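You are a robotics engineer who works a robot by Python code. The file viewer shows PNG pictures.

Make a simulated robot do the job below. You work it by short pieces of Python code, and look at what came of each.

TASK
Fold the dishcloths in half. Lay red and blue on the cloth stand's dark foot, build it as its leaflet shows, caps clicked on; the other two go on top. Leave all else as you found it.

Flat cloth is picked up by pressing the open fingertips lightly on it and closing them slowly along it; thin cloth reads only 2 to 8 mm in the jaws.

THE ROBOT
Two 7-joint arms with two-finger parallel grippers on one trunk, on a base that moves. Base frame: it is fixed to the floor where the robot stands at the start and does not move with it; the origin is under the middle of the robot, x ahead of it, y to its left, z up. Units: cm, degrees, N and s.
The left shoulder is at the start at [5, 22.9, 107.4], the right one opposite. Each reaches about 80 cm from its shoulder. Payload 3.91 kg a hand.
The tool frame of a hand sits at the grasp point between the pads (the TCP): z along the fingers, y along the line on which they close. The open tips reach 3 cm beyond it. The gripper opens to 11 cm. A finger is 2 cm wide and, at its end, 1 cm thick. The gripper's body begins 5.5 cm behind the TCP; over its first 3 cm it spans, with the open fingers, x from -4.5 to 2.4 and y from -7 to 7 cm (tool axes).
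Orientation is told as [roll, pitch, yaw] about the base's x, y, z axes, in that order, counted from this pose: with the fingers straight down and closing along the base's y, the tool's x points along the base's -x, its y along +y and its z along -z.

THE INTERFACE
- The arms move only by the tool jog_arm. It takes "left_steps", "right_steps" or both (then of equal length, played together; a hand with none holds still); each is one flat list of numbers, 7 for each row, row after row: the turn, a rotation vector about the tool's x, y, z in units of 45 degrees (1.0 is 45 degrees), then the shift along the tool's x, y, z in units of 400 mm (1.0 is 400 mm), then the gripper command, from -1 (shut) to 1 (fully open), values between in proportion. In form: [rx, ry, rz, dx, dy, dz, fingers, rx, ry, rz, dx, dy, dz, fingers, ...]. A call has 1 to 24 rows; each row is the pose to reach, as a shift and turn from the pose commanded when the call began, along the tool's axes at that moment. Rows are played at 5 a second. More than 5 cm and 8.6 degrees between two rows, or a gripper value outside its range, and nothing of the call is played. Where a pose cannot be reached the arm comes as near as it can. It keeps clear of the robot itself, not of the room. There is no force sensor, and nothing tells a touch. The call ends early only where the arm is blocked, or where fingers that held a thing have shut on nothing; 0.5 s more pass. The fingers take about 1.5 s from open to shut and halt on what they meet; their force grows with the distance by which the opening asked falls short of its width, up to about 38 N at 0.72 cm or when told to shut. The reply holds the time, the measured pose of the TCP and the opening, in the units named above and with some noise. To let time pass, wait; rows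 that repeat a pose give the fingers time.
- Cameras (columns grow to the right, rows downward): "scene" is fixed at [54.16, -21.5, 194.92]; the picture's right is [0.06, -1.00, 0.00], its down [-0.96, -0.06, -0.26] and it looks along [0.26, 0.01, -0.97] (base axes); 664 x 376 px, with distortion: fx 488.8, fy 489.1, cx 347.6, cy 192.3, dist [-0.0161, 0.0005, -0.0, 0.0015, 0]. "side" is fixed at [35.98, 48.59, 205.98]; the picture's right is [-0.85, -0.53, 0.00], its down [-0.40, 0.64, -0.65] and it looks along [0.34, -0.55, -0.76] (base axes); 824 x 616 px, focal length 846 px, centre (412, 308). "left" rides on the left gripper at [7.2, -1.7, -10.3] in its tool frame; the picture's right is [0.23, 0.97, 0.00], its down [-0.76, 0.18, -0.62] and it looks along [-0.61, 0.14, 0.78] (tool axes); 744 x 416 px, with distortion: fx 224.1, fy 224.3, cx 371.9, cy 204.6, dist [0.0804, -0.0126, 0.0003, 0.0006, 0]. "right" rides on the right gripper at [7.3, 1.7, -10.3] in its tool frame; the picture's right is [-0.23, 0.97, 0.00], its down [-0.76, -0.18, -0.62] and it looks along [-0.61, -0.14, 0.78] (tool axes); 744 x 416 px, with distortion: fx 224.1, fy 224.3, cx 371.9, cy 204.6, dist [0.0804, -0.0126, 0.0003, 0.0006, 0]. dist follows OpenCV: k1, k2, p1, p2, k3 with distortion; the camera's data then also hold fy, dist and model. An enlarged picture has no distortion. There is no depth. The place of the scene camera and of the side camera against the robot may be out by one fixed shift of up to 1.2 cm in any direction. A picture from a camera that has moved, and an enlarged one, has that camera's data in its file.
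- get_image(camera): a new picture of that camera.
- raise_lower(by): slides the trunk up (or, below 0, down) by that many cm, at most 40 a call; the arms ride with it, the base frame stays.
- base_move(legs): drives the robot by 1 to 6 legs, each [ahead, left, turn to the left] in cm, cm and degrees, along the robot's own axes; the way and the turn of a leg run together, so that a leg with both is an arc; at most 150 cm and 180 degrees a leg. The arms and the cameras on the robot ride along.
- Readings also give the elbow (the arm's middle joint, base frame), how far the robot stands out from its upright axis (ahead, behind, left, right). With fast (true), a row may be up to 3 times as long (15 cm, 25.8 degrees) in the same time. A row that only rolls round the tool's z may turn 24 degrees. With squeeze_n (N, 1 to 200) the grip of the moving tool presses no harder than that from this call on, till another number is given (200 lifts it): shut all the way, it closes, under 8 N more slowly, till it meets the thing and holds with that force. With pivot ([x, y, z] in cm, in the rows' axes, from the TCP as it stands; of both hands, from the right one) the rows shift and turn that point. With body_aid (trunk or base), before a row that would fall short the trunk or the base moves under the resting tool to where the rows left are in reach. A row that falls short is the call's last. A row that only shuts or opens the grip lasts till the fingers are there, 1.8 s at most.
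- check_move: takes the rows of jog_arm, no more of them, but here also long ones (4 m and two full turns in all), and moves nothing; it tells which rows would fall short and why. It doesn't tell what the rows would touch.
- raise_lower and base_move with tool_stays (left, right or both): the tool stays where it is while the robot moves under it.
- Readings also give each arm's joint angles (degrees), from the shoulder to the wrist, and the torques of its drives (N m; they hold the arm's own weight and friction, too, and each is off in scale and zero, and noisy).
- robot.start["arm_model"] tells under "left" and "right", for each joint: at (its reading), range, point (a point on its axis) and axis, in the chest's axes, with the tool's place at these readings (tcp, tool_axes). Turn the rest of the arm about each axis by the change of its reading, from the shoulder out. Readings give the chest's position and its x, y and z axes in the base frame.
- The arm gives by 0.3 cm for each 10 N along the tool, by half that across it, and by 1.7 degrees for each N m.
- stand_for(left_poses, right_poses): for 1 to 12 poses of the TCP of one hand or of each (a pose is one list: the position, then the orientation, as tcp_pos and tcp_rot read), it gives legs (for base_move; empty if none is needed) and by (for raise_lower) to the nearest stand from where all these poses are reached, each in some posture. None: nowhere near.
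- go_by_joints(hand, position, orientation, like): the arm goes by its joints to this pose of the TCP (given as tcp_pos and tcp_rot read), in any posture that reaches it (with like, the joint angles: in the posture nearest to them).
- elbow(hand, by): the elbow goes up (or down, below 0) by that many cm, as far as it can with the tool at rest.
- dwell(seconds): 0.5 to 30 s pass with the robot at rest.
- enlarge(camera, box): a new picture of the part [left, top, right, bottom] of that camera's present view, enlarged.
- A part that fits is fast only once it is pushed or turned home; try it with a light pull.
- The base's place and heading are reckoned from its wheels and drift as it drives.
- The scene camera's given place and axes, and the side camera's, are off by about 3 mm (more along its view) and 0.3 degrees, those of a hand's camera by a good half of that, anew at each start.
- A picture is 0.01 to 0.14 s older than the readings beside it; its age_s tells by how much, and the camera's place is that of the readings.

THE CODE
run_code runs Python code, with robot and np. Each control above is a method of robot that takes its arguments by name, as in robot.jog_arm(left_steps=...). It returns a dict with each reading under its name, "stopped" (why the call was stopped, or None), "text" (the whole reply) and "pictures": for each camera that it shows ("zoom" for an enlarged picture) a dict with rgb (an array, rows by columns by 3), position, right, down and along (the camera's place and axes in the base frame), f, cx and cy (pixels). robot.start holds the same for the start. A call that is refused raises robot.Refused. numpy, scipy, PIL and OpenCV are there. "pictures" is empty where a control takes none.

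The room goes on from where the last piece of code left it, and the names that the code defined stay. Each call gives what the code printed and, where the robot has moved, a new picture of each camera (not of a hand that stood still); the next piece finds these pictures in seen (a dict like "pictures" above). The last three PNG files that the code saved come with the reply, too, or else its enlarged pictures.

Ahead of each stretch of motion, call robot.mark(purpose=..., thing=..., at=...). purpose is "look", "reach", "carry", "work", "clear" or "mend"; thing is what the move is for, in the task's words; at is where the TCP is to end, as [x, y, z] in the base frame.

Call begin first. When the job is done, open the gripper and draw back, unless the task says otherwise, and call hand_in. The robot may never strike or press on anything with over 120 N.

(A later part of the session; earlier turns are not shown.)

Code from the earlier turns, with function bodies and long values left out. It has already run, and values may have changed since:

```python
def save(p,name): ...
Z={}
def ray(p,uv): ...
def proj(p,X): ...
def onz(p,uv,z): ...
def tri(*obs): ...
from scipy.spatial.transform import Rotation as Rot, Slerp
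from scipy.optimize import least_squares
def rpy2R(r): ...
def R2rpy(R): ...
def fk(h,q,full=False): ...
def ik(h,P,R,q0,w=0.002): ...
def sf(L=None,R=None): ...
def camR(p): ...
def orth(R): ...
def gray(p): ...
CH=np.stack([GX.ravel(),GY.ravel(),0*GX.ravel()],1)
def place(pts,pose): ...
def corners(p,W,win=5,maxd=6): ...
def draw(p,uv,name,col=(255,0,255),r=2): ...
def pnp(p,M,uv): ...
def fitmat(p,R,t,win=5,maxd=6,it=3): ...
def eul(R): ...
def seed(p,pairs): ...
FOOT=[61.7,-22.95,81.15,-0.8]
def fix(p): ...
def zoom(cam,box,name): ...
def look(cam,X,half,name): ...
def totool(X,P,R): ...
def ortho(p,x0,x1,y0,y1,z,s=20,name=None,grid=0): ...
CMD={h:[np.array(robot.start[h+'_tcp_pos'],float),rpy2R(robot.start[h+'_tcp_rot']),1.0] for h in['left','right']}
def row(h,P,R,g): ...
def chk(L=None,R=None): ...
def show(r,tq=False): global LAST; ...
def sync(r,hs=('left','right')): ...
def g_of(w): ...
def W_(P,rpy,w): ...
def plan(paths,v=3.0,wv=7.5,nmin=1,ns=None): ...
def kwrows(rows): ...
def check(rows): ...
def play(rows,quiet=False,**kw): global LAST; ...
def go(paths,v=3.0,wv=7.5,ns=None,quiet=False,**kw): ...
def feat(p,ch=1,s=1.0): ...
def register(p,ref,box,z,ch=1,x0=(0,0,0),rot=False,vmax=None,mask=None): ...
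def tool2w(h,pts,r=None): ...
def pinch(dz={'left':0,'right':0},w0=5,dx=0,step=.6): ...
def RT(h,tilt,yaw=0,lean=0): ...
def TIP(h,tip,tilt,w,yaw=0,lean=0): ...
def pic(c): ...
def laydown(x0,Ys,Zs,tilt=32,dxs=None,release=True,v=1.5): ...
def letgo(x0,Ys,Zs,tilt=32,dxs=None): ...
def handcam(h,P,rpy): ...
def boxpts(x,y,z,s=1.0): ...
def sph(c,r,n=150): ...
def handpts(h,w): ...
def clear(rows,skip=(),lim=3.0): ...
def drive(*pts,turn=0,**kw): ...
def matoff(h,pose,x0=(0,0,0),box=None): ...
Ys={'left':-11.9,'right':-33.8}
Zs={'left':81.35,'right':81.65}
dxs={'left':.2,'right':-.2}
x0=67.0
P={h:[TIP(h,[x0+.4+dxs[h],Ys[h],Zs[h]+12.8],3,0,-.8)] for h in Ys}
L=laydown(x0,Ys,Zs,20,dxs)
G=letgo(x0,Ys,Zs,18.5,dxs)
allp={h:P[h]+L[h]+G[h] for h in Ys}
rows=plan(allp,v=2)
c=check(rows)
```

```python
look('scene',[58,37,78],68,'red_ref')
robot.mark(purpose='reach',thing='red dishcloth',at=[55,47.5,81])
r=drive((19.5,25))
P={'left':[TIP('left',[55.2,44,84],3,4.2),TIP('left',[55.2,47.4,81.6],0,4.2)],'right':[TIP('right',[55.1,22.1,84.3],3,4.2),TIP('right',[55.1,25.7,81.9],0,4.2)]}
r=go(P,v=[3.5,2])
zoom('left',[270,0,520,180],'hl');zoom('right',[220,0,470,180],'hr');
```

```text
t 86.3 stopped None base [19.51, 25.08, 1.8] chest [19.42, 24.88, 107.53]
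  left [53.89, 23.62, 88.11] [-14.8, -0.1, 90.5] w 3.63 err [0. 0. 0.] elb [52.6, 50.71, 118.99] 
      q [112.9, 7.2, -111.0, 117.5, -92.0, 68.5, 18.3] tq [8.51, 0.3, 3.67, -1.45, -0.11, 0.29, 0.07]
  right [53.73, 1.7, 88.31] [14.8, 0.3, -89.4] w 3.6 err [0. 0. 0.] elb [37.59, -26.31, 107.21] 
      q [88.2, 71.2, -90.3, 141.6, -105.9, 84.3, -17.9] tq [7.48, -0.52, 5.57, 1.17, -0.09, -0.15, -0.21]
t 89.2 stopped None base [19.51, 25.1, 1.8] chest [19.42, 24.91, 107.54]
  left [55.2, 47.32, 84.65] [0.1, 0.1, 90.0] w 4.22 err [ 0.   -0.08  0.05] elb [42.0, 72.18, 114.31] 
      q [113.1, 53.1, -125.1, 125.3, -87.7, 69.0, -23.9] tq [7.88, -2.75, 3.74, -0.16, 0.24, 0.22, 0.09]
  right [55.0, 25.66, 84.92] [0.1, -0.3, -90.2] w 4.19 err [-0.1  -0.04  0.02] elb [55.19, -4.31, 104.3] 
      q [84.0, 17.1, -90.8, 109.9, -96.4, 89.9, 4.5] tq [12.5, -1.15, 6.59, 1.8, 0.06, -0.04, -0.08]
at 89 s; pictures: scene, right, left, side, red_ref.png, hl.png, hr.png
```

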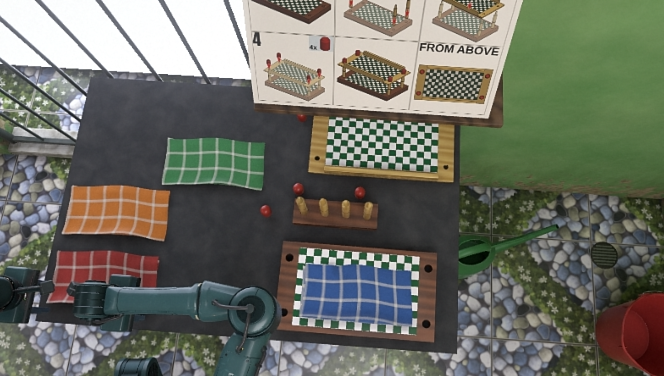

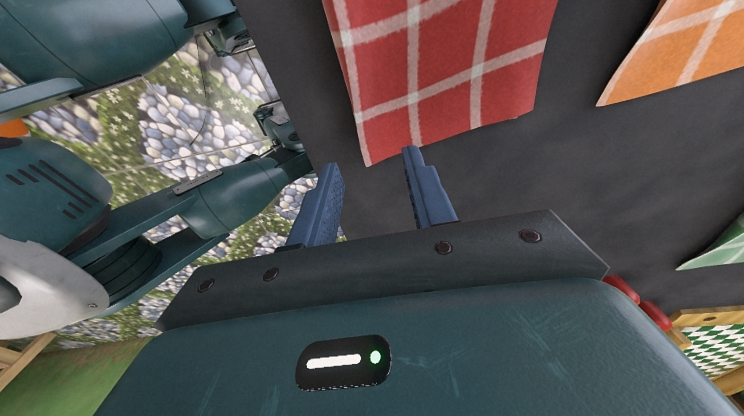

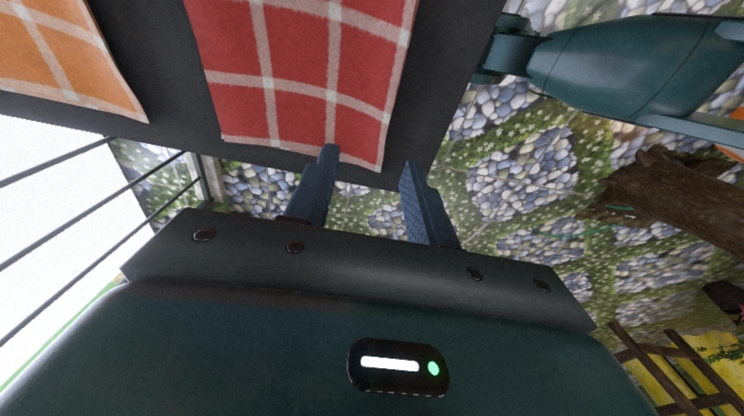

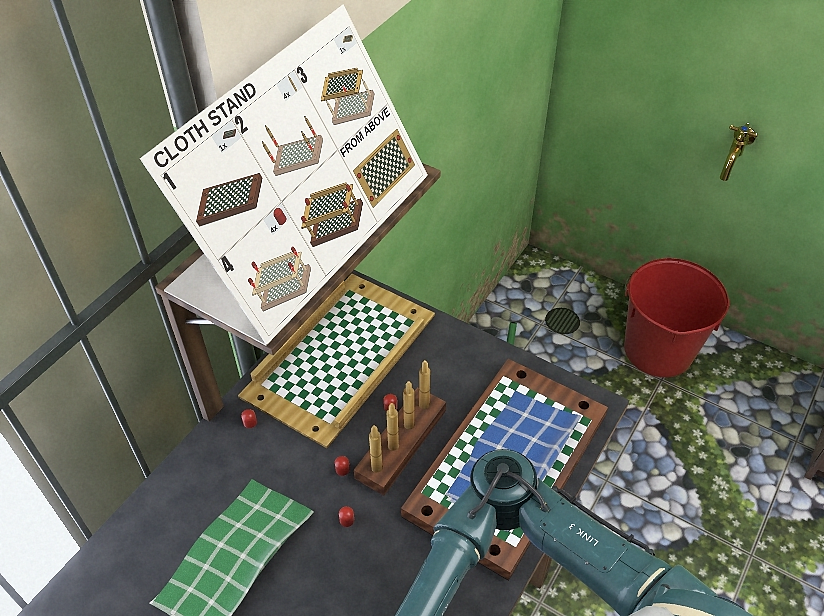

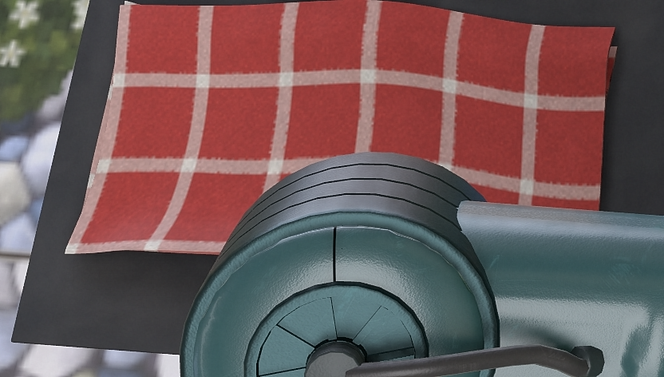

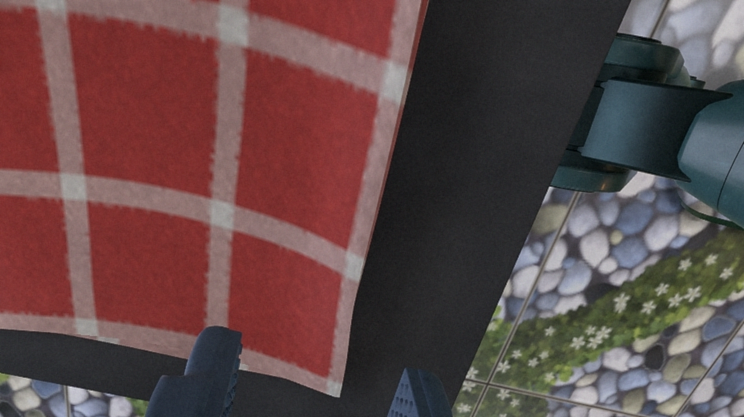

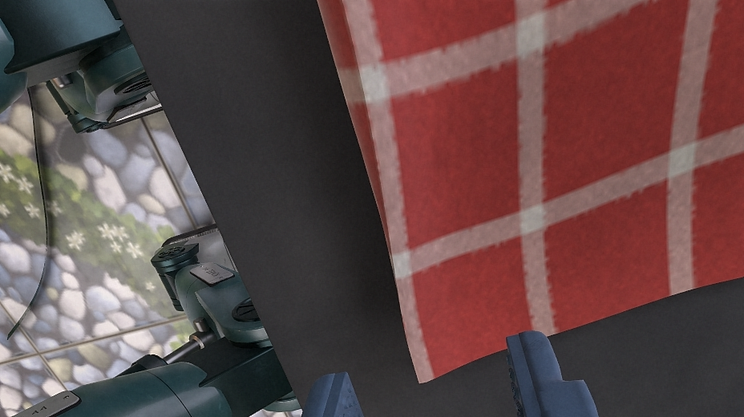

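```python
old=look('scene',[60,37,78],75,'tmp')
def shifted(p,d): 
    q=dict(p);q['position']=np.array(p['position'])-np.array(d);return q
oL=register(seen['left'],Z['red_ref'],(60,65.8,39,48.5),78.15,vmax=135)[0][:3];oR=register(seen['right'],Z['red_ref'],(60.5,66,25,35),78.15,vmax=135)[0][:3];print(oL,oR)
hl=shifted(Z['hl'],[oL[0],oL[1],0]);hr=shifted(Z['hr'],[oR[0],oR[1],.1])
for nm,a,b,c in[('L corner',(81,282),hl,(339,398)),('L x1',(161,275),hl,(351,268)),('L x2',(240,277),hl,(393,83)),('L row1',(199,203),hl,(223,214)),('L row2',(206,125),hl,(73,187)),
                ('R corner',(545,308),hr,(419,383)),('R x1',(479,294),hr,(402,265)),('R x2',(399,283),hr,(374,84)),('R row1',(499,222),hr,(531,221)),('R row2',(503,144),hr,(682,160))]:
    print(nm,*tri((old,a),(b,c)))
```

```text
[ 0.04  0.27 -0.08] [-0.16  0.72  0.17]
L corner [54.14 48.61 79.42] [0.03, 0.03]
L x1 [54.81 44.55 79.28] [0.05, 0.05]
L x2 [54.99 40.23 79.53] [0.06, 0.06]
L row1 [58.7  44.45 77.34] [0.02, 0.02]
L row2 [62.81 44.55 78.  ] [0.02, 0.02]
R corner [54.46 23.9  79.46] [0.07, 0.07]
R x1 [54.92 27.56 79.32] [0.05, 0.05]
R x2 [55.3  31.75 79.58] [0.15, 0.15]
R row1 [58.71 27.59 78.31] [0.03, 0.03]
R row2 [62.86 28.16 78.2 ] [0.04, 0.04]
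at 89 s; pictures: tmp.png
```

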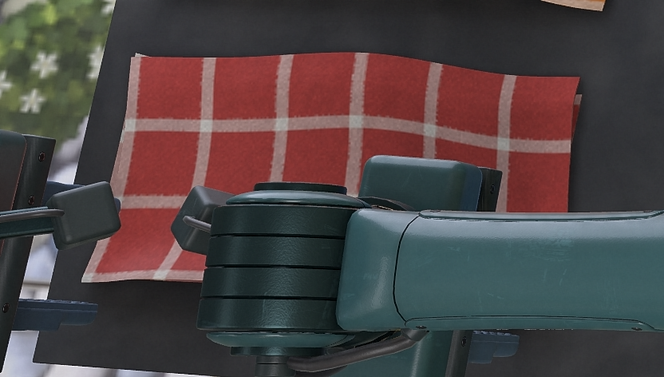

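```python
robot.mark(purpose='reach',thing='red dishcloth',at=[55.8,47.7,80.9])
r=go({'left':[TIP('left',[54.95,47.7,80],0,3.2),TIP('left',[54.95,47.7,77.92],0,3.2)],'right':[TIP('right',[55.05,26.05,80.3],0,3.2),TIP('right',[55.05,26.05,78.2],0,3.2)]},ns=[2,3])
e=[r[h+'_tcp_pos'][2]-CMD[h][0][2] for h in['left','right']];print(e)
zoom('left',[270,60,480,178],'hl0')
if min(e)>0.05 and max(e)<0.5:
    r=pinch({'left':e[0]-.2,'right':e[1]-.2},w0=3.2,dx=.85,step=.55)
    zoom('left',[240,30,510,181],'hl');zoom('right',[240,30,510,181],'hr');
```

```text
t 90.6 stopped None base [19.51, 25.1, 1.8] chest [19.38, 24.9, 107.49]
  left [54.92, 47.65, 81.11] [-0.1, 0.0, 90.1] w 3.23 err [-0.03 -0.05  0.19] elb [42.4, 72.51, 111.51] 
      q [105.1, 54.0, -123.2, 124.5, -94.6, 67.8, -22.5] tq [6.28, -1.63, 2.9, 0.17, -0.04, 0.07, 0.1]
  right [54.96, 26.07, 81.42] [0.3, -0.2, -90.2] w 3.2 err [-0.09  0.02  0.22] elb [55.1, -3.9, 102.48] 
      q [80.7, 16.2, -93.8, 108.2, -100.7, 87.0, 4.2] tq [11.8, -1.83, 5.34, 2.22, -0.03, -0.11, -0.09]
[np.float64(0.18999999999998352), np.float64(0.21999999999999886)]
t 92.3 stopped None base [19.5, 25.1, 1.8] chest [19.34, 24.91, 107.46]
  left [55.58, 47.63, 81.12] [-0.1, -0.1, 90.1] w 0.23 err [-0.22 -0.07  0.21] elb [42.79, 72.29, 111.5] 
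      q [104.8, 53.2, -122.8, 123.0, -93.9, 67.9, -23.3] tq [6.89, -2.03, 3.54, -1.08, -0.56, -0.17, -0.01]
  right [55.59, 26.01, 81.41] [-0.2, -0.1, -90.0] w 0.46 err [-0.31 -0.04  0.19] elb [55.09, -3.89, 102.39] 
      q [80.7, 16.4, -93.6, 106.8, -100.1, 86.8, 2.5] tq [11.93, -0.13, 5.35, 0.78, -0.57, 0.06, -0.16]
at 92 s; pictures: scene, right, left, side, hl0.png, hl.png, hr.png
```

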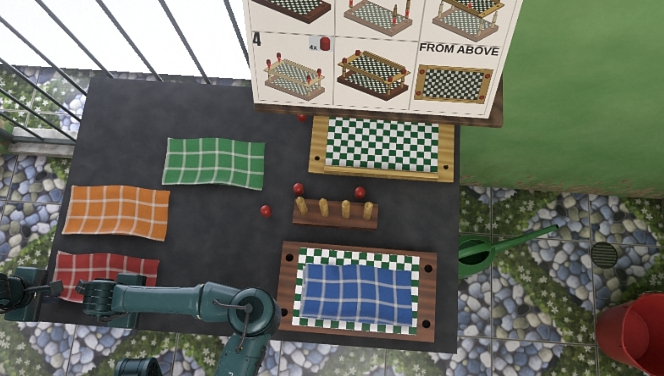

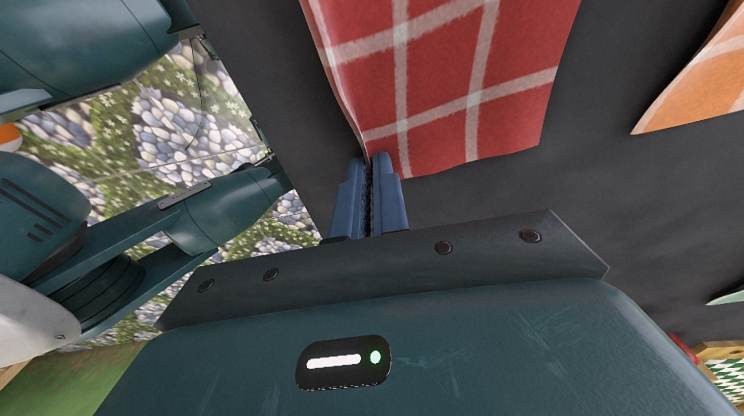

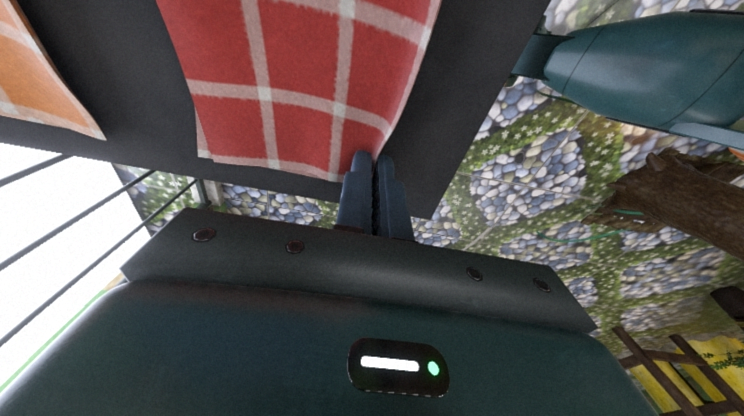

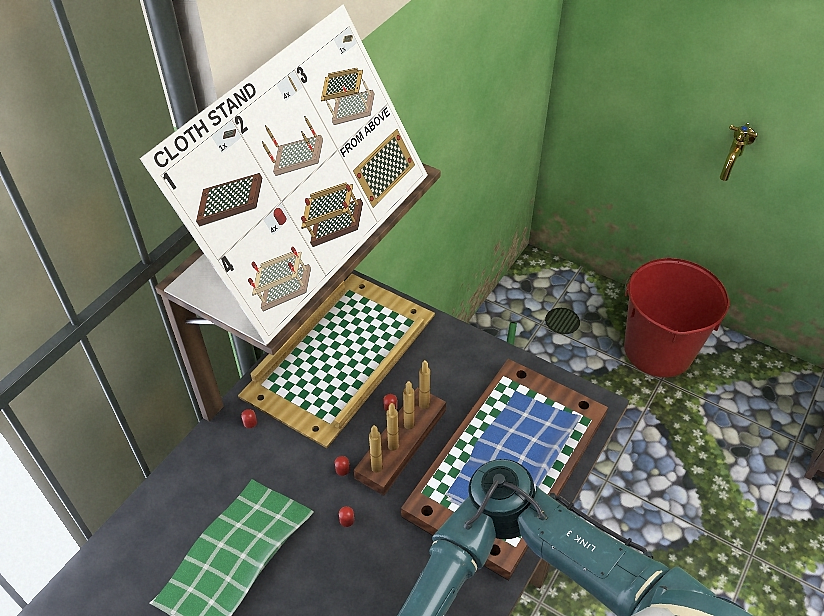

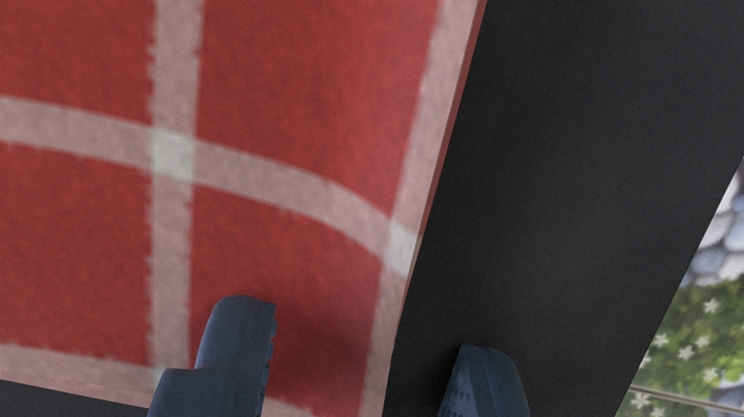

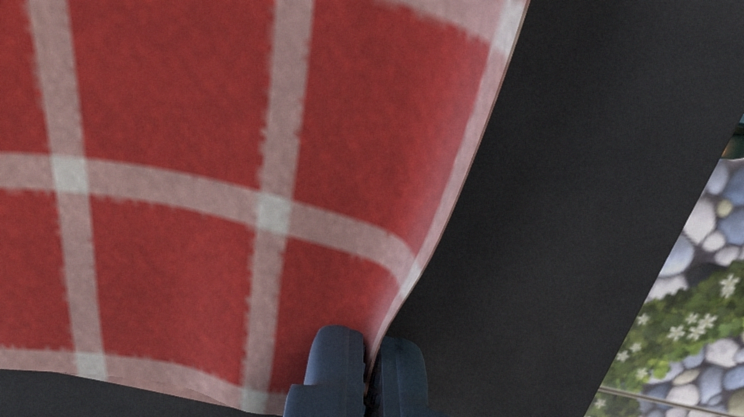

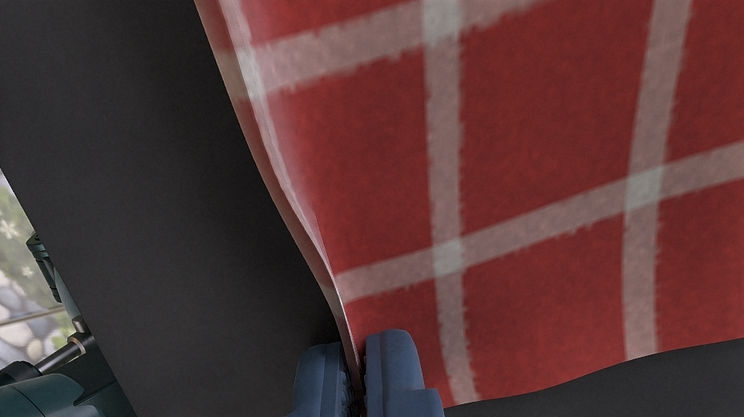

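```python
robot.mark(purpose='carry',thing='red dishcloth',at=[56.6,-11.9,85.5])
Y0={'left':47.7,'right':26.05};Zs={'left':78.1,'right':78.4}
P={h:[TIP(h,[56.6,Y0[h],Zs[h]+2.5],0,0),TIP(h,[61.5,Y0[h]-.5,Zs[h]+9],1,0),TIP(h,[64.5,Y0[h]-3,Zs[h]+14],2,0),TIP(h,[66.5,Y0[h]-21.5,Zs[h]+16.6],3,0)] for h in Y0}
r=go(P,v=[1.3,2,2.2,2.8])
```

```text
t 96.4 stopped None base [19.51, 25.1, 1.8] chest [19.46, 24.94, 107.59]
  left [66.3, 26.08, 97.67] [-2.8, -0.2, 89.9] w 0.23 err [-0.04 -0.12 -0.03] elb [52.1, 52.79, 119.61] 
      q [114.0, 11.2, -105.3, 84.7, -68.1, 81.8, -22.6] tq [10.13, 1.08, 4.25, -2.04, 0.0, 0.02, 0.04]
  right [66.26, 4.54, 97.99] [2.8, 0.1, -90.1] w 0.23 err [-0.08 -0.01 -0.01] elb [47.8, -18.92, 109.69] 
      q [94.4, 47.7, -78.6, 102.2, -86.2, 101.9, -33.4] tq [13.29, -1.95, 6.81, 0.39, -0.06, 0.06, -0.13]
at 96 s; pictures: scene, right, left, side
```

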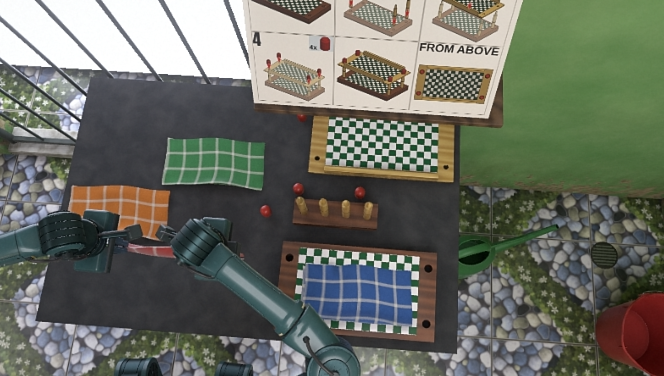

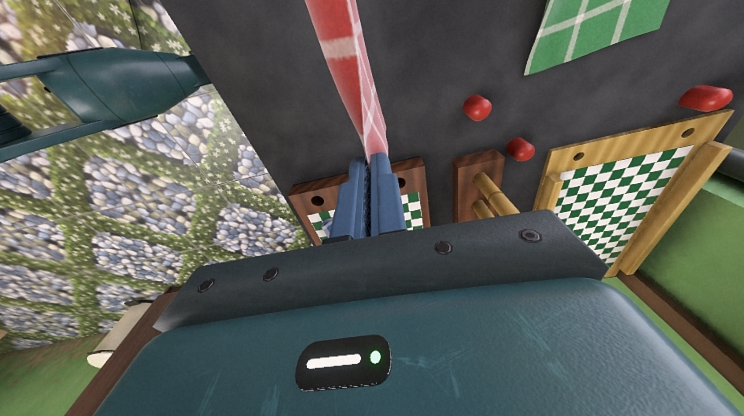

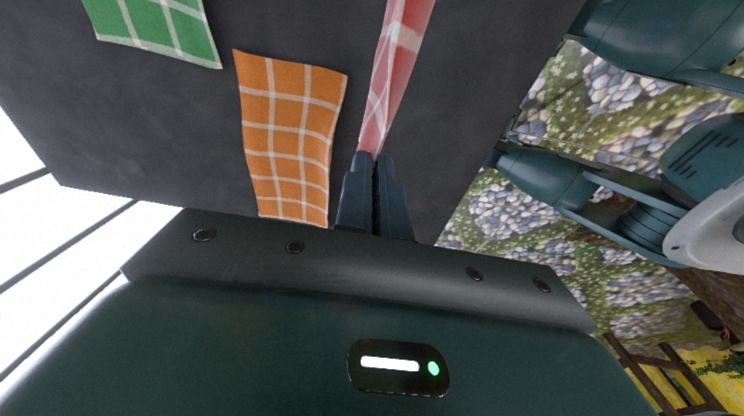

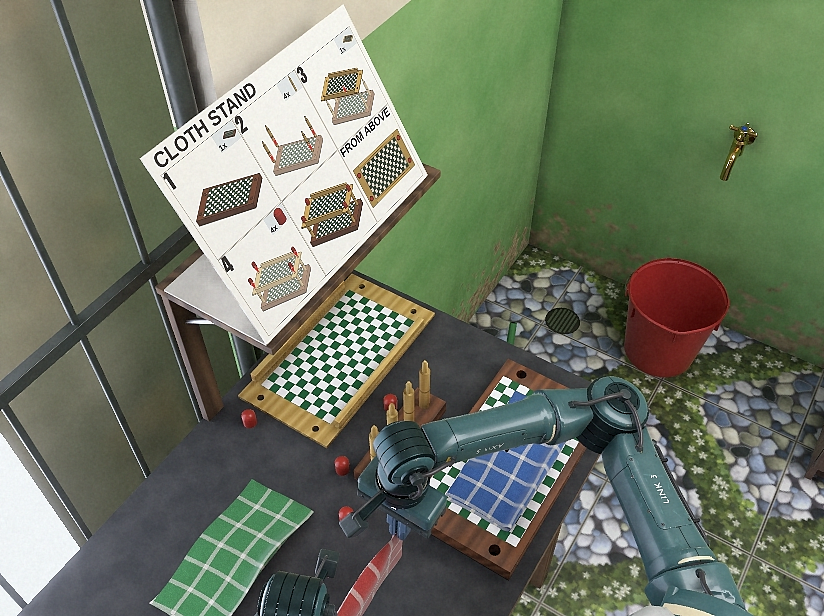

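```python
robot.mark(purpose='carry',thing='red dishcloth',at=[56.6,-11.9,85.5])
r=drive((19.3,-12.8))
for h in['left','right']:
    try: print(matoff(h,FOOT,(0,.3,.1)))
    except Exception as ex: print('x')
```

```text
t 100.4 stopped None base [19.47, -12.71, 1.4] chest [19.37, -12.95, 107.6]
  left [66.18, -11.74, 97.65] [-2.8, -0.1, 89.8] w 0.23 err [0. 0. 0.] elb [51.99, 14.99, 119.61] 
      q [114.0, 11.4, -105.3, 84.8, -68.1, 81.8, -22.7] tq [10.19, 0.86, 3.95, -2.13, 0.11, 0.08, 0.04]
  right [66.16, -33.3, 97.98] [2.8, 0.1, -90.1] w 0.23 err [0. 0. 0.] elb [47.7, -56.71, 109.72] 
      q [94.4, 47.6, -78.7, 102.2, -86.3, 102.0, -33.3] tq [12.95, -1.89, 6.75, 0.73, 0.11, -0.04, -0.12]
x
x
at 100 s; pictures: scene, right, left, side
```

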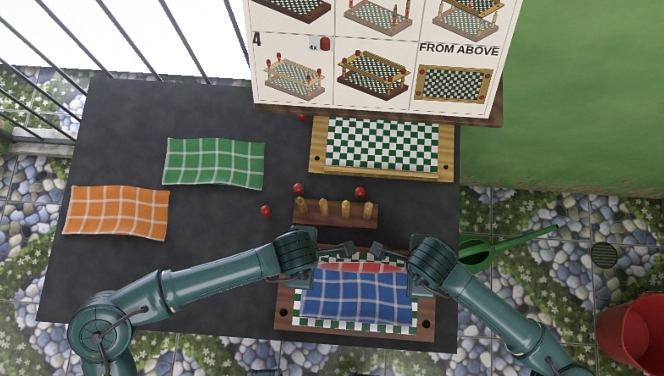

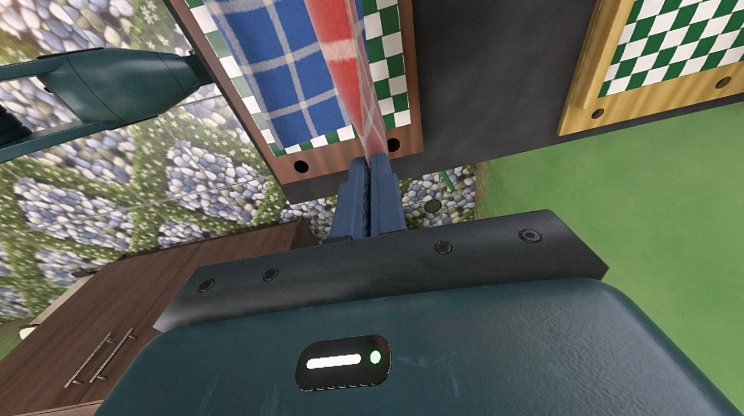

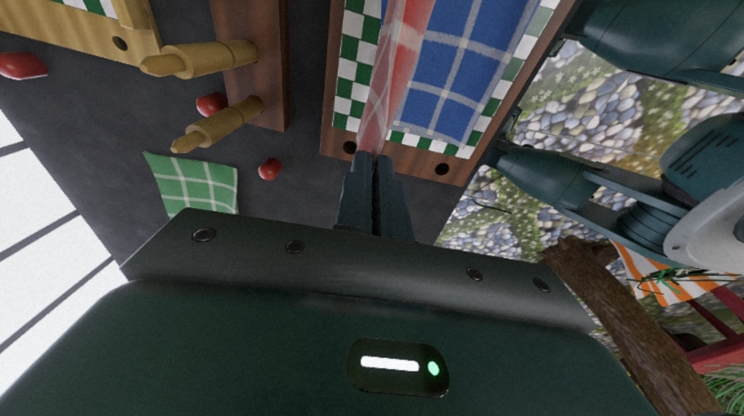

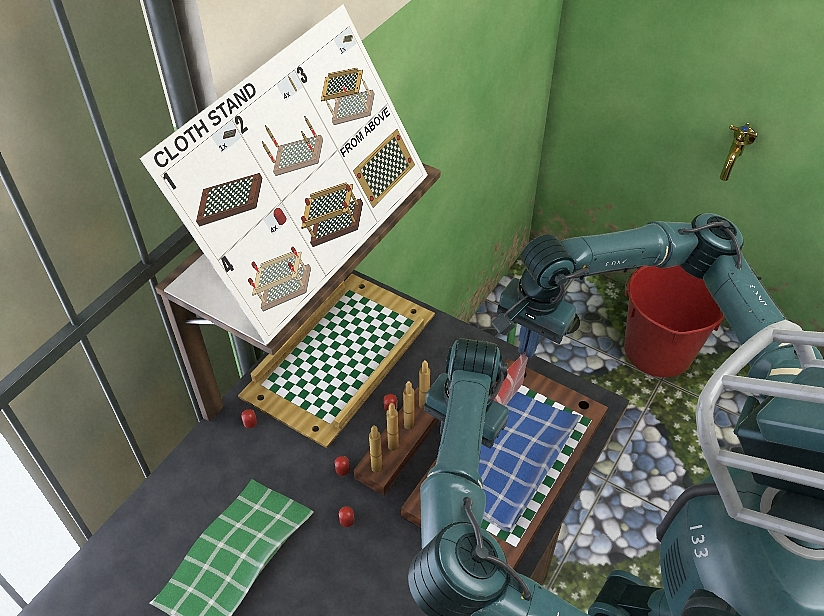

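```python
HOLE={k:place(np.array([[a,b,0]]),FOOT)[0]-[0,0,.1] for k,(a,b) in dict(FL=(6.2,16.08),NL=(-6.2,16.08),FR=(6.2,-16.08),NR=(-6.2,-16.08)).items()};print(HOLE)
oL=np.mean([onz(seen['left'],uv,81.05)-HOLE[k] for k,uv in[('FL',(349,147)),('NL',(442,169))]],0);oR=np.mean([onz(seen['right'],uv,81.15)-HOLE[k] for k,uv in[('FR',(393,145)),('NR',(301,166))]],0);print(oL,oR)
Ys={'left':-12.0+oL[1]/2+oR[1]/2-.15,'right':-33.6+oL[1]/2+oR[1]/2-.15};Zs={'left':81.65,'right':81.95};dxs={'left':.15+oL[0],'right':-.15+oR[0]};x0=68.1
prof=[(0.1,11.8,3),(0,10.9,3),(-2.7,8.5,7),(-5.7,5.6,12),(-8.3,2.9,17),(-10.1,1.35,20)]
L={h:[TIP(h,[x0+dxs[h]+x,Ys[h],Zs[h]+hh],t,0,-.8) for x,hh,t in prof] for h in Ys}
G={h:[TIP(h,[x0+dxs[h]+x,Ys[h],Zs[h]+hh],t,w,-.8) for x,hh,t,w in[(-10.5,1.7,20,2.2),(-11.6,4.5,15,3.6)]] for h in Ys}
c=check(plan({h:L[h]+G[h] for h in Ys},v=2));print(c,Ys,dxs)
if 'every row' in c and max(abs(oL).max(),abs(oR).max())<1.2:
    r=go(L,v=1.6,quiet=True)
    robot.mark(purpose='clear',thing='red dishcloth',at=[55.8,-12,89])
    r=go(G,ns=[3,3])
    look('scene',[61.7,-23,81],95,'a');look('side',[61.7,-23,81],130,'b')
```

```text
{'FL': array([68.12, -6.96, 81.05]), 'NL': array([55.73, -6.79, 81.05]), 'FR': array([ 67.67, -39.11,  81.05]), 'NR': array([ 55.28, -38.94,  81.05])}
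[ 0.62  0.43 -0.  ] [1.01 0.83 0.1 ]
every row is in reach {'left': np.float64(-11.517256032288499), 'right': np.float64(-33.1172560322885)} {'left': np.float64(0.7674606168636601), 'right': np.float64(0.8620734737181678)}
t 106.3 stopped None base [19.47, -12.74, 1.4] chest [19.37, -12.97, 107.6]
  left [56.47, -11.45, 89.03] [-15.1, -0.2, 89.3] w 3.63 err [-0.02  0.06 -0.02] elb [51.7, 15.9, 119.79] 
      q [115.0, 12.9, -113.3, 117.4, -90.9, 66.6, 10.5] tq [8.74, 0.07, 3.53, -1.38, -0.23, 0.21, 0.09]
  right [56.62, -33.15, 89.35] [15.0, -0.1, -90.8] w 3.6 err [ 0.03 -0.04  0.  ] elb [42.2, -61.6, 106.29] 
      q [84.9, 61.3, -84.2, 135.4, -105.3, 89.1, -14.1] tq [8.65, -1.42, 6.08, 0.89, -0.18, -0.11, -0.14]
at 106 s; pictures: scene, right, left, side, a.png, b.png
```

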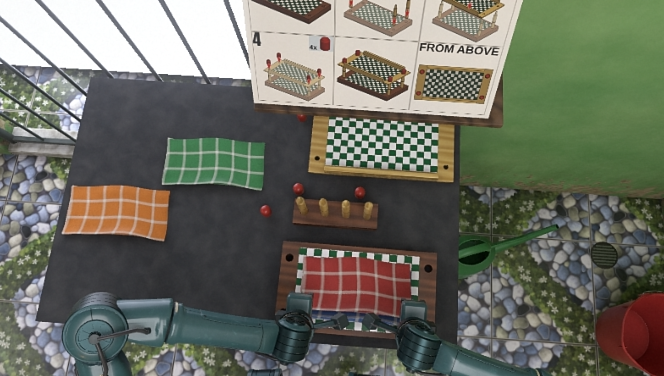

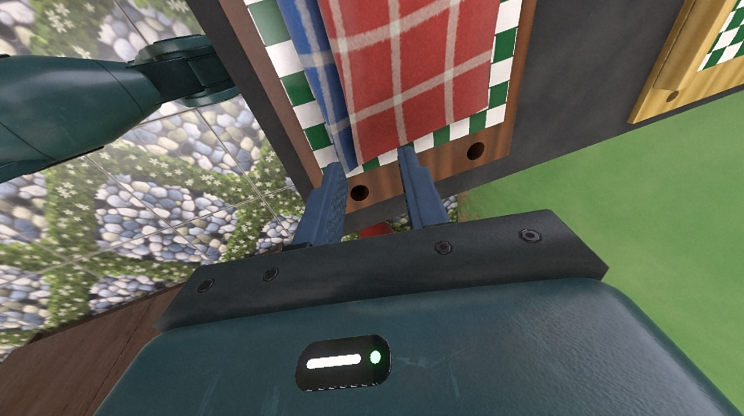

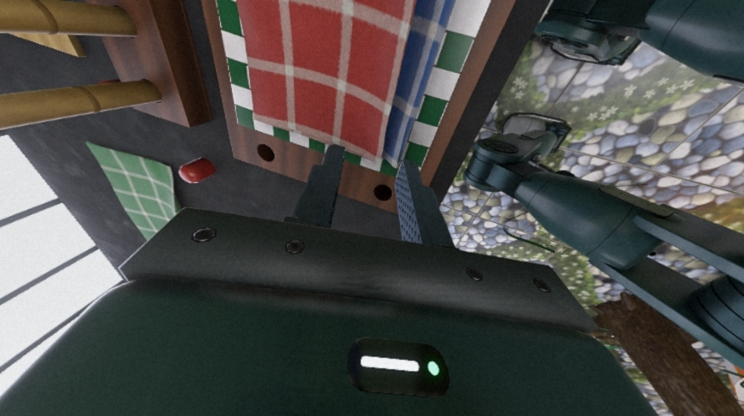

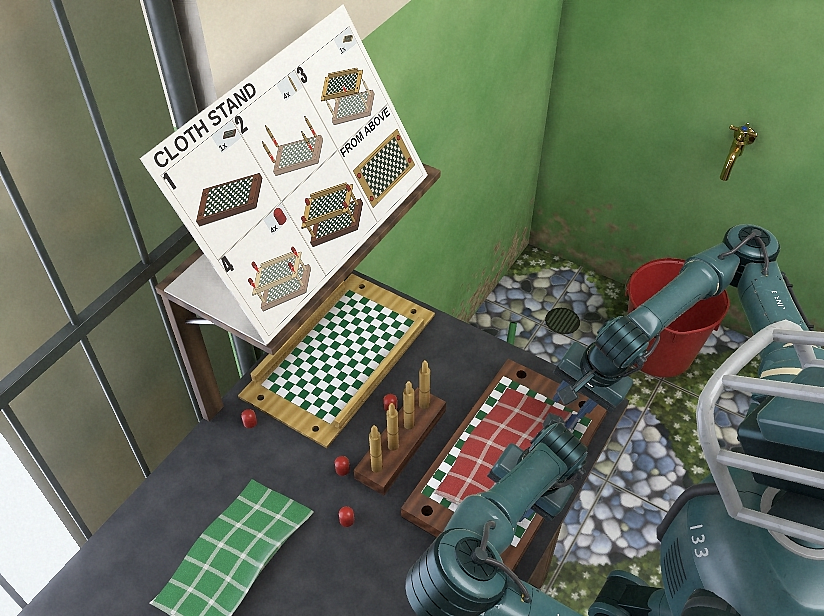

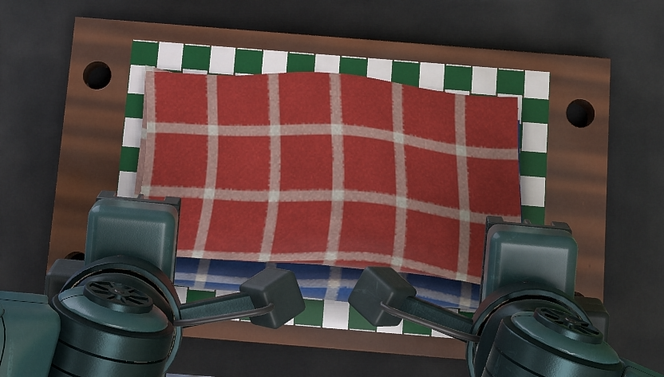

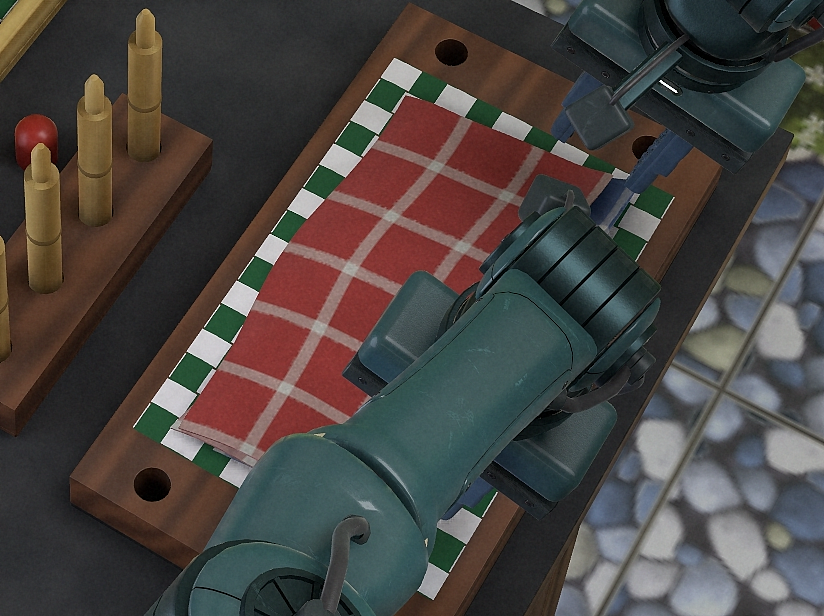

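```python
look('side',[79.5,-17,87],70,'p_side');look('scene',[76,-16,84],56,'p_scene');look('side',[66,-8,81],69,'h_side');
for n in['p_side','p_scene','h_side']: print(n,Z[n]['f'])
```

```text
p_side 4980.6
p_scene 2895.9
h_side 5012.2
at 106 s; pictures: p_side.png, p_scene.png, h_side.png
```

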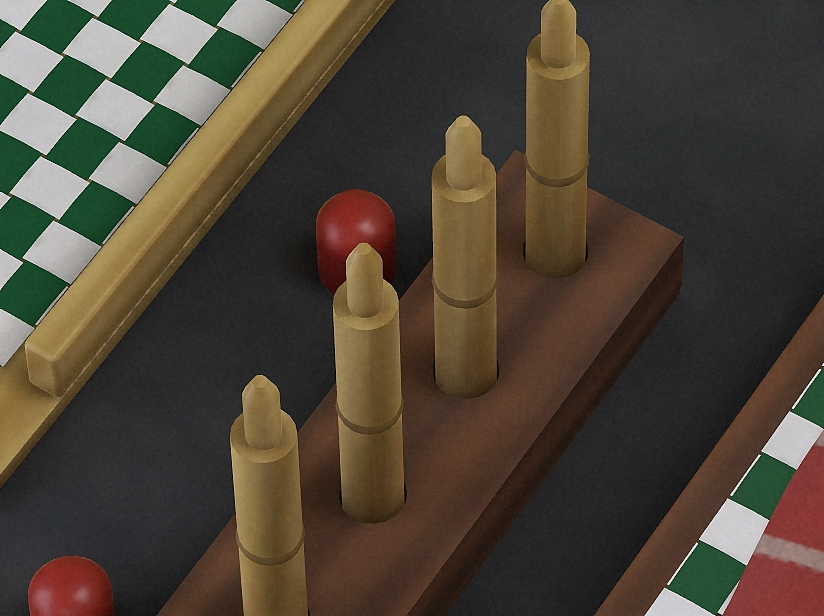

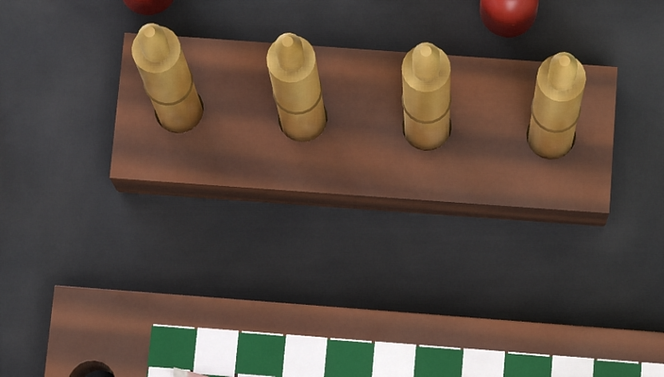

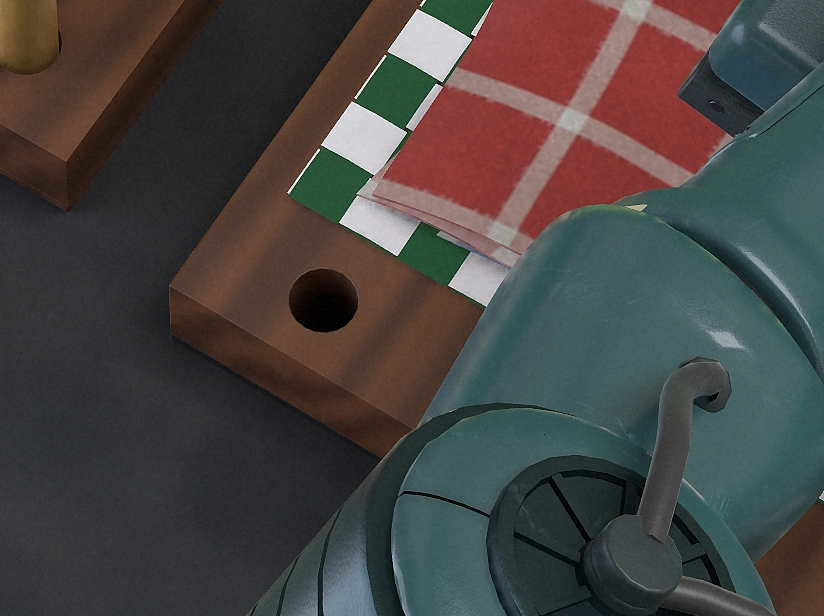

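```python
def depth(p,X): return (np.array(X)-p['position'])@p['along']
ps,pc=Z['p_side'],Z['p_scene']
print('hole dia',69.5*depth(Z['h_side'],HOLE['FL'])/Z['h_side']['f'])
print('post dia',[w*depth(ps,X)/ps['f'] for w,X in[(67.5,[79.5,-9.45,90]),(66,[79.5,-14.4,90]),(64.5,[79.5,-19.4,90]),(63,[79.5,-24.4,90])]],'pin',37.5*depth(ps,[79.5,-9.45,92])/ps['f'],'cap',80*depth(ps,[85.2,-22.4,79])/ps['f'])
def zon(p,uv,xy):
    o,d=ray(p,uv);t=((np.array(xy)-o[:2])@d[:2])/(d[:2]@d[:2]);return (o+t*d)
tips=[((260,378),(152,28)),((364,246),(288,37)),((463,119),(426,47))]
for a,b in tips: print('tip',tri((ps,a),(pc,b)))
sh=[((264,435),(156,48)),((366,302),(291,57)),((464,176),(426,66)),((558,55),(561,76))]
for a,b in sh: print('shoulder',tri((ps,a),(pc,b)))
for a,b in[((374,495),(303,117)),((467,372),(427,127)),((557,252),(552,135))]: print('rack hole',tri((ps,a),(pc,b)))
print('groove',zon(ps,(370,402),[79.48,-14.44]))
print('foot bottom',zon(Z['h_side'],(171,335),onz(Z['h_side'],(169,286),81.05)[:2]))
```

```text
hole dia 1.8861295469798973
post dia [np.float64(1.8240374292897892), np.float64(1.8197380372790055), np.float64(1.8141492995776562), np.float64(1.8068968900175129)] pin 1.0019522943633128 cap 2.4424260723968305
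tip (array([79.52, -9.47, 93.3 ]), [0.06, 0.06])
tip (array([ 79.45, -14.41,  93.42]), [0.09, 0.09])
tip (array([ 79.4 , -19.38,  93.43]), [0.08, 0.08])
shoulder (array([79.43, -9.38, 90.69]), [0.05, 0.05])
shoulder (array([ 79.39, -14.38,  90.75]), [0.05, 0.05])
shoulder (array([ 79.37, -19.38,  90.73]), [0.06, 0.06])
shoulder (array([ 79.32, -24.36,  90.72]), [0.05, 0.05])
rack hole (array([ 79.36, -14.4 ,  80.75]), [0.04, 0.04])
rack hole (array([ 79.3 , -19.39,  80.73]), [0.02, 0.02])
rack hole (array([ 79.28, -24.42,  80.74]), [0.03, 0.03])
groove [ 79.41 -14.49  85.51]
foot bottom [71.87 -5.09 78.19]
at 106 s; pictures: none, as the robot has not moved
```

```python
POST={1:np.array([79.43,-9.39]),2:np.array([79.38,-14.39]),3:np.array([79.34,-19.38]),4:np.array([79.30,-24.38])}
robot.mark(purpose='reach',thing='post',at=[80,-23.7,89])
r=drive((24.5,-16.5))
OFF={'left':np.array([.6,.3,0.05]),'right':np.array([.9,.8,.3])}
def TC(h,Pw,w,tilt=0,yaw=0,lean=0): return W_(np.array(Pw,float)+OFF[h],RT(h,tilt,yaw,lean),w)
P={'right':[TC('right',[72,-33.5,90.6],5,6),TC('right',[79.3,-28.6,90.6],5)],'left':[TC('left',[69,-5,90.8],5,6),TC('left',[77,0.5,90.8],5)]}
print(clear(plan(P)))
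r=go(P,v=2.6)
zoom('right',[230,0,510,200],'hr');zoom('left',[230,0,510,200],'hl');
```

```text
t 107.5 stopped None base [24.35, -16.52, 1.5] chest [24.22, -16.62, 107.58]
  left [61.37, -15.12, 89.02] [-15.0, -0.2, 89.3] w 3.63 err [0. 0. 0.] elb [56.58, 12.31, 119.81] 
      q [115.0, 12.9, -113.3, 117.3, -90.9, 66.6, 10.5] tq [8.89, 0.81, 3.5, -1.34, -0.2, 0.17, 0.09]
  right [61.45, -36.79, 89.32] [15.0, -0.1, -90.7] w 3.6 err [0. 0. 0.] elb [46.98, -65.19, 106.29] 
      q [84.9, 61.3, -84.2, 135.4, -105.4, 89.1, -14.1] tq [9.12, -0.97, 5.82, 1.21, -0.16, -0.06, -0.12]
{'right:post4': np.float64(1.7)}
t 110.4 stopped None base [24.37, -16.53, 1.5] chest [24.24, -16.63, 107.63]
  left [77.59, 0.78, 90.91] [0.0, 0.0, 89.8] w 5.02 err [-0.01 -0.02  0.06] elb [55.29, 20.3, 115.32] 
      q [107.4, 28.6, -113.5, 80.0, -72.0, 78.5, -45.2] tq [11.49, -1.0, 3.9, -1.32, 0.15, 0.07, 0.1]
  right [80.19, -27.8, 90.9] [0.1, 0.0, -90.1] w 5.02 err [-0.01  0.    0.  ] elb [59.29, -49.21, 106.98] 
      q [88.3, 23.6, -82.8, 71.9, -93.6, 95.7, -40.4] tq [16.23, -0.87, 6.51, 1.89, 0.13, -0.09, -0.12]
at 110 s; pictures: scene, right, left, side, hr.png, hl.png
```

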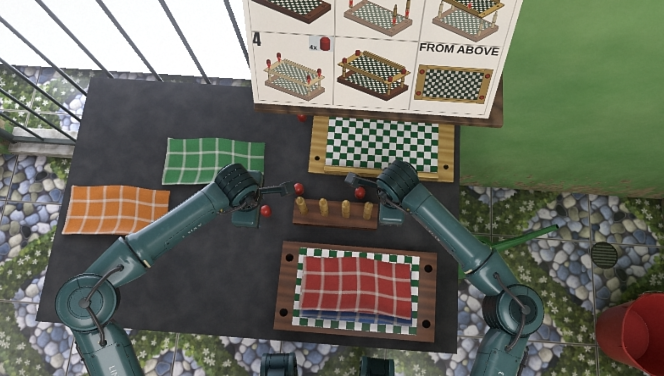

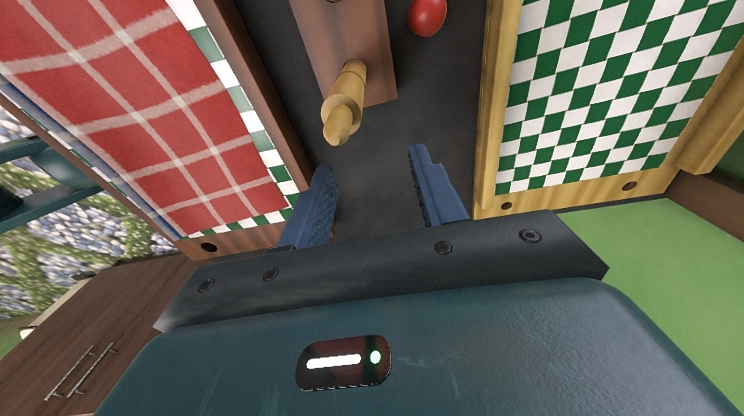

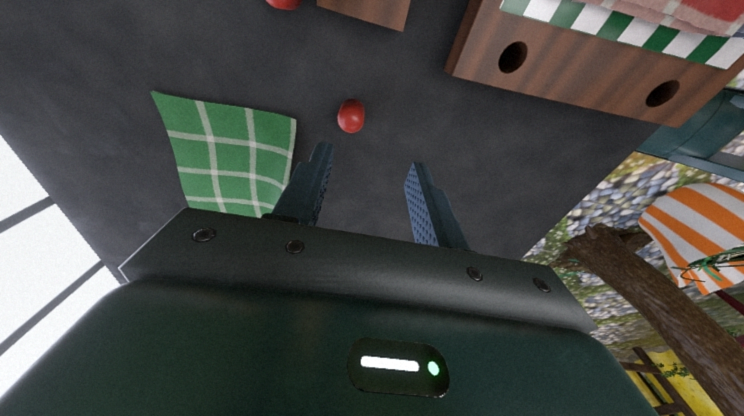

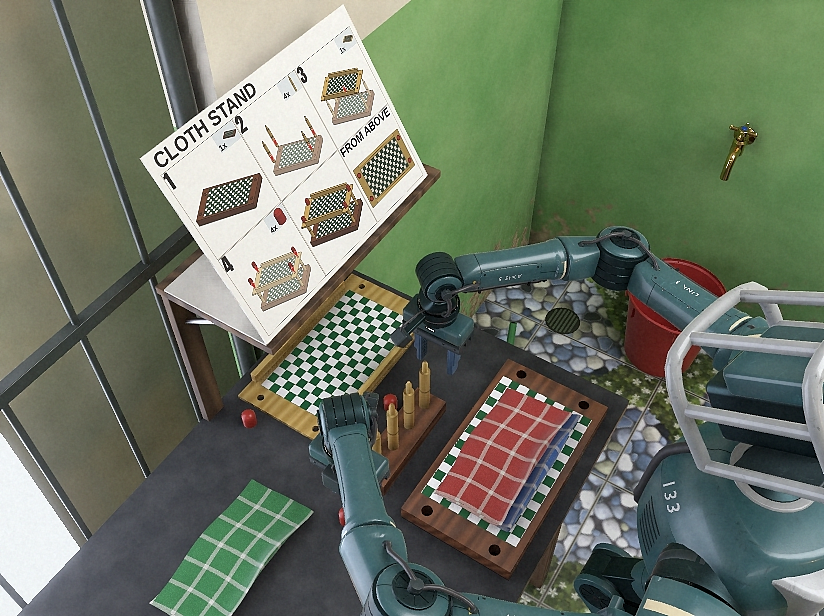

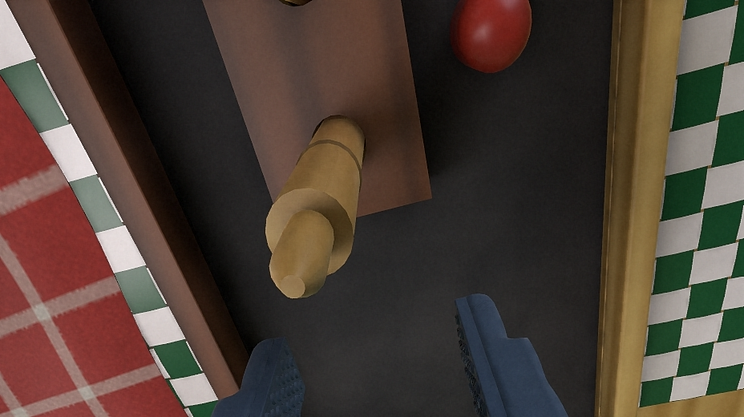

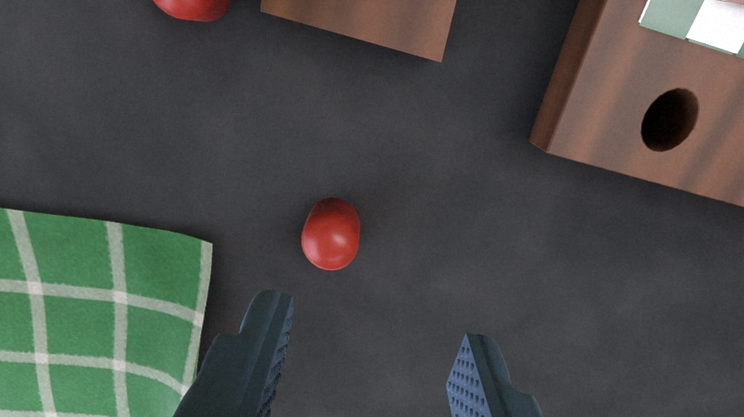

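```python
def fit2(Ps,pose):
    obs=[]
    R0_=Rot.from_euler('z',pose[3],degrees=True).as_matrix()
    for p in Ps:
        R,t,n,e=fitmat(p,R0_,np.array(pose[:3]),7,9);print(t,eul(R),n,e)
        uv,ok=corners(p,CH@R.T+t,7,2);obs.append((p,uv,ok))
    s=least_squares(lambda x:np.concatenate([(proj(p,place(CH[ok],x))-uv[ok]).ravel() for p,uv,ok in obs]),pose,loss='soft_l1',f_scale=.3)
    return s.x
SHELF=fit2([Z['c_shelf'],Z['s_shelf']],[99.7,-27.25,78.55,-.55]);print('shelf',SHELF)
print('right via shelf',matoff('right',SHELF,OFF['right']*[1,1,.3],box=[480,0,744,200]))
hr=Z['hr']
print([onz(hr,uv,z+.12) for uv,z in[((309,232),90.72),((293,286),93.45),((339,142),80.75)]], 'rack corner',onz(hr,(431,198),80.87))
print('rack FR W',tri(('s_posts',(486,153)),('c_posts',(567,173))))
hl=Z['hl']
print('left',onz(hl,(441,62),80.75)-[76.39,-6.92,80.75],onz(hl,(261,11),80.75)-[82.39,-6.96,80.75],onz(hl,(548,152),81.05)-[71.9,-5.08,81.05],onz(hl,(669.5,119.5),81.05)-HOLE['FL'])
```

```text
Traceback (most recent call last):
  File "code49", line 10, in <module>
    SHELF=fit2([Z['c_shelf'],Z['s_shelf']],[99.7,-27.25,78.55,-.55]);print('shelf',SHELF)
  File "code49", line 6, in fit2
    R,t,n,e=fitmat(p,R0_,np.array(pose[:3]),7,9);print(t,eul(R),n,e)
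            ~~~~~~^^^^^^^^^^^^^^^^^^^^^^^^^^^^^^
  File "code11", line 13, in fitmat
    R,t,e=pnp(p,CH[ok],uv[ok])
          ~~~^^^^^^^^^^^^^^^^^
  File "code11", line 5, in pnp
    ok,rv,tv=cv2.solvePnP(M.astype(float),uv.astype(float),K,D,flags=cv2.SOLVEPNP_IPPE)
             ~~~~~~~~~~~~^^^^^^^^^^^^^^^^^^^^^^^^^^^^^^^^^^^^^^^^^^^^^^^^^^^^^^^^^^^^^^
cv2.error: OpenCV(4.12.0) /io/opencv/modules/calib3d/src/solvepnp.cpp:835: error: (-215:Assertion failed) ( (npoints >= 4) || (npoints == 3 && flags == SOLVEPNP_ITERATIVE && useExtrinsicGuess) || (npoints >= 3 && flags == SOLVEPNP_SQPNP) ) && npoints == std::max(ipoints.checkVector(2, CV_32F), ipoints.checkVector(2, CV_64F)) in function 'solvePnPGeneric'
at 110 s; pictures: none, as the robot has not moved
```

```python
ortho(Z['s_shelf'],87,113,-48,-5,78.55,22,'a.png',5)
hr=Z['hr']
print([onz(hr,uv,z+.12) for uv,z in[((309,232),90.72),((293,286),93.45),((339,142),80.75)]], 'rack corner',onz(hr,(431,198),80.87))
print('rack FR W',tri(('s_posts',(486,153)),('c_posts',(567,173))))
hl=Z['hl']
print('left',onz(hl,(441,62),80.75)-[76.39,-6.92,80.75],onz(hl,(261,11),80.75)-[82.39,-6.96,80.75],onz(hl,(548,152),81.05)-[71.9,-5.08,81.05],onz(hl,(669.5,119.5),81.05)-HOLE['FL'])
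```

```text
[array([ 79.94, -23.26,  90.84]), array([ 79.96, -23.28,  93.57]), array([ 80.  , -23.17,  80.87])] rack corner [ 82.93 -25.79  80.87]
rack FR W (array([ 82.19, -26.89,  80.87]), [0.04, 0.04])
left [0.62 0.68 0.  ] [0.58 0.77 0.  ] [0.57 0.47 0.  ] [ 0.65  0.46 -0.  ]
at 110 s; pictures: a.png
```

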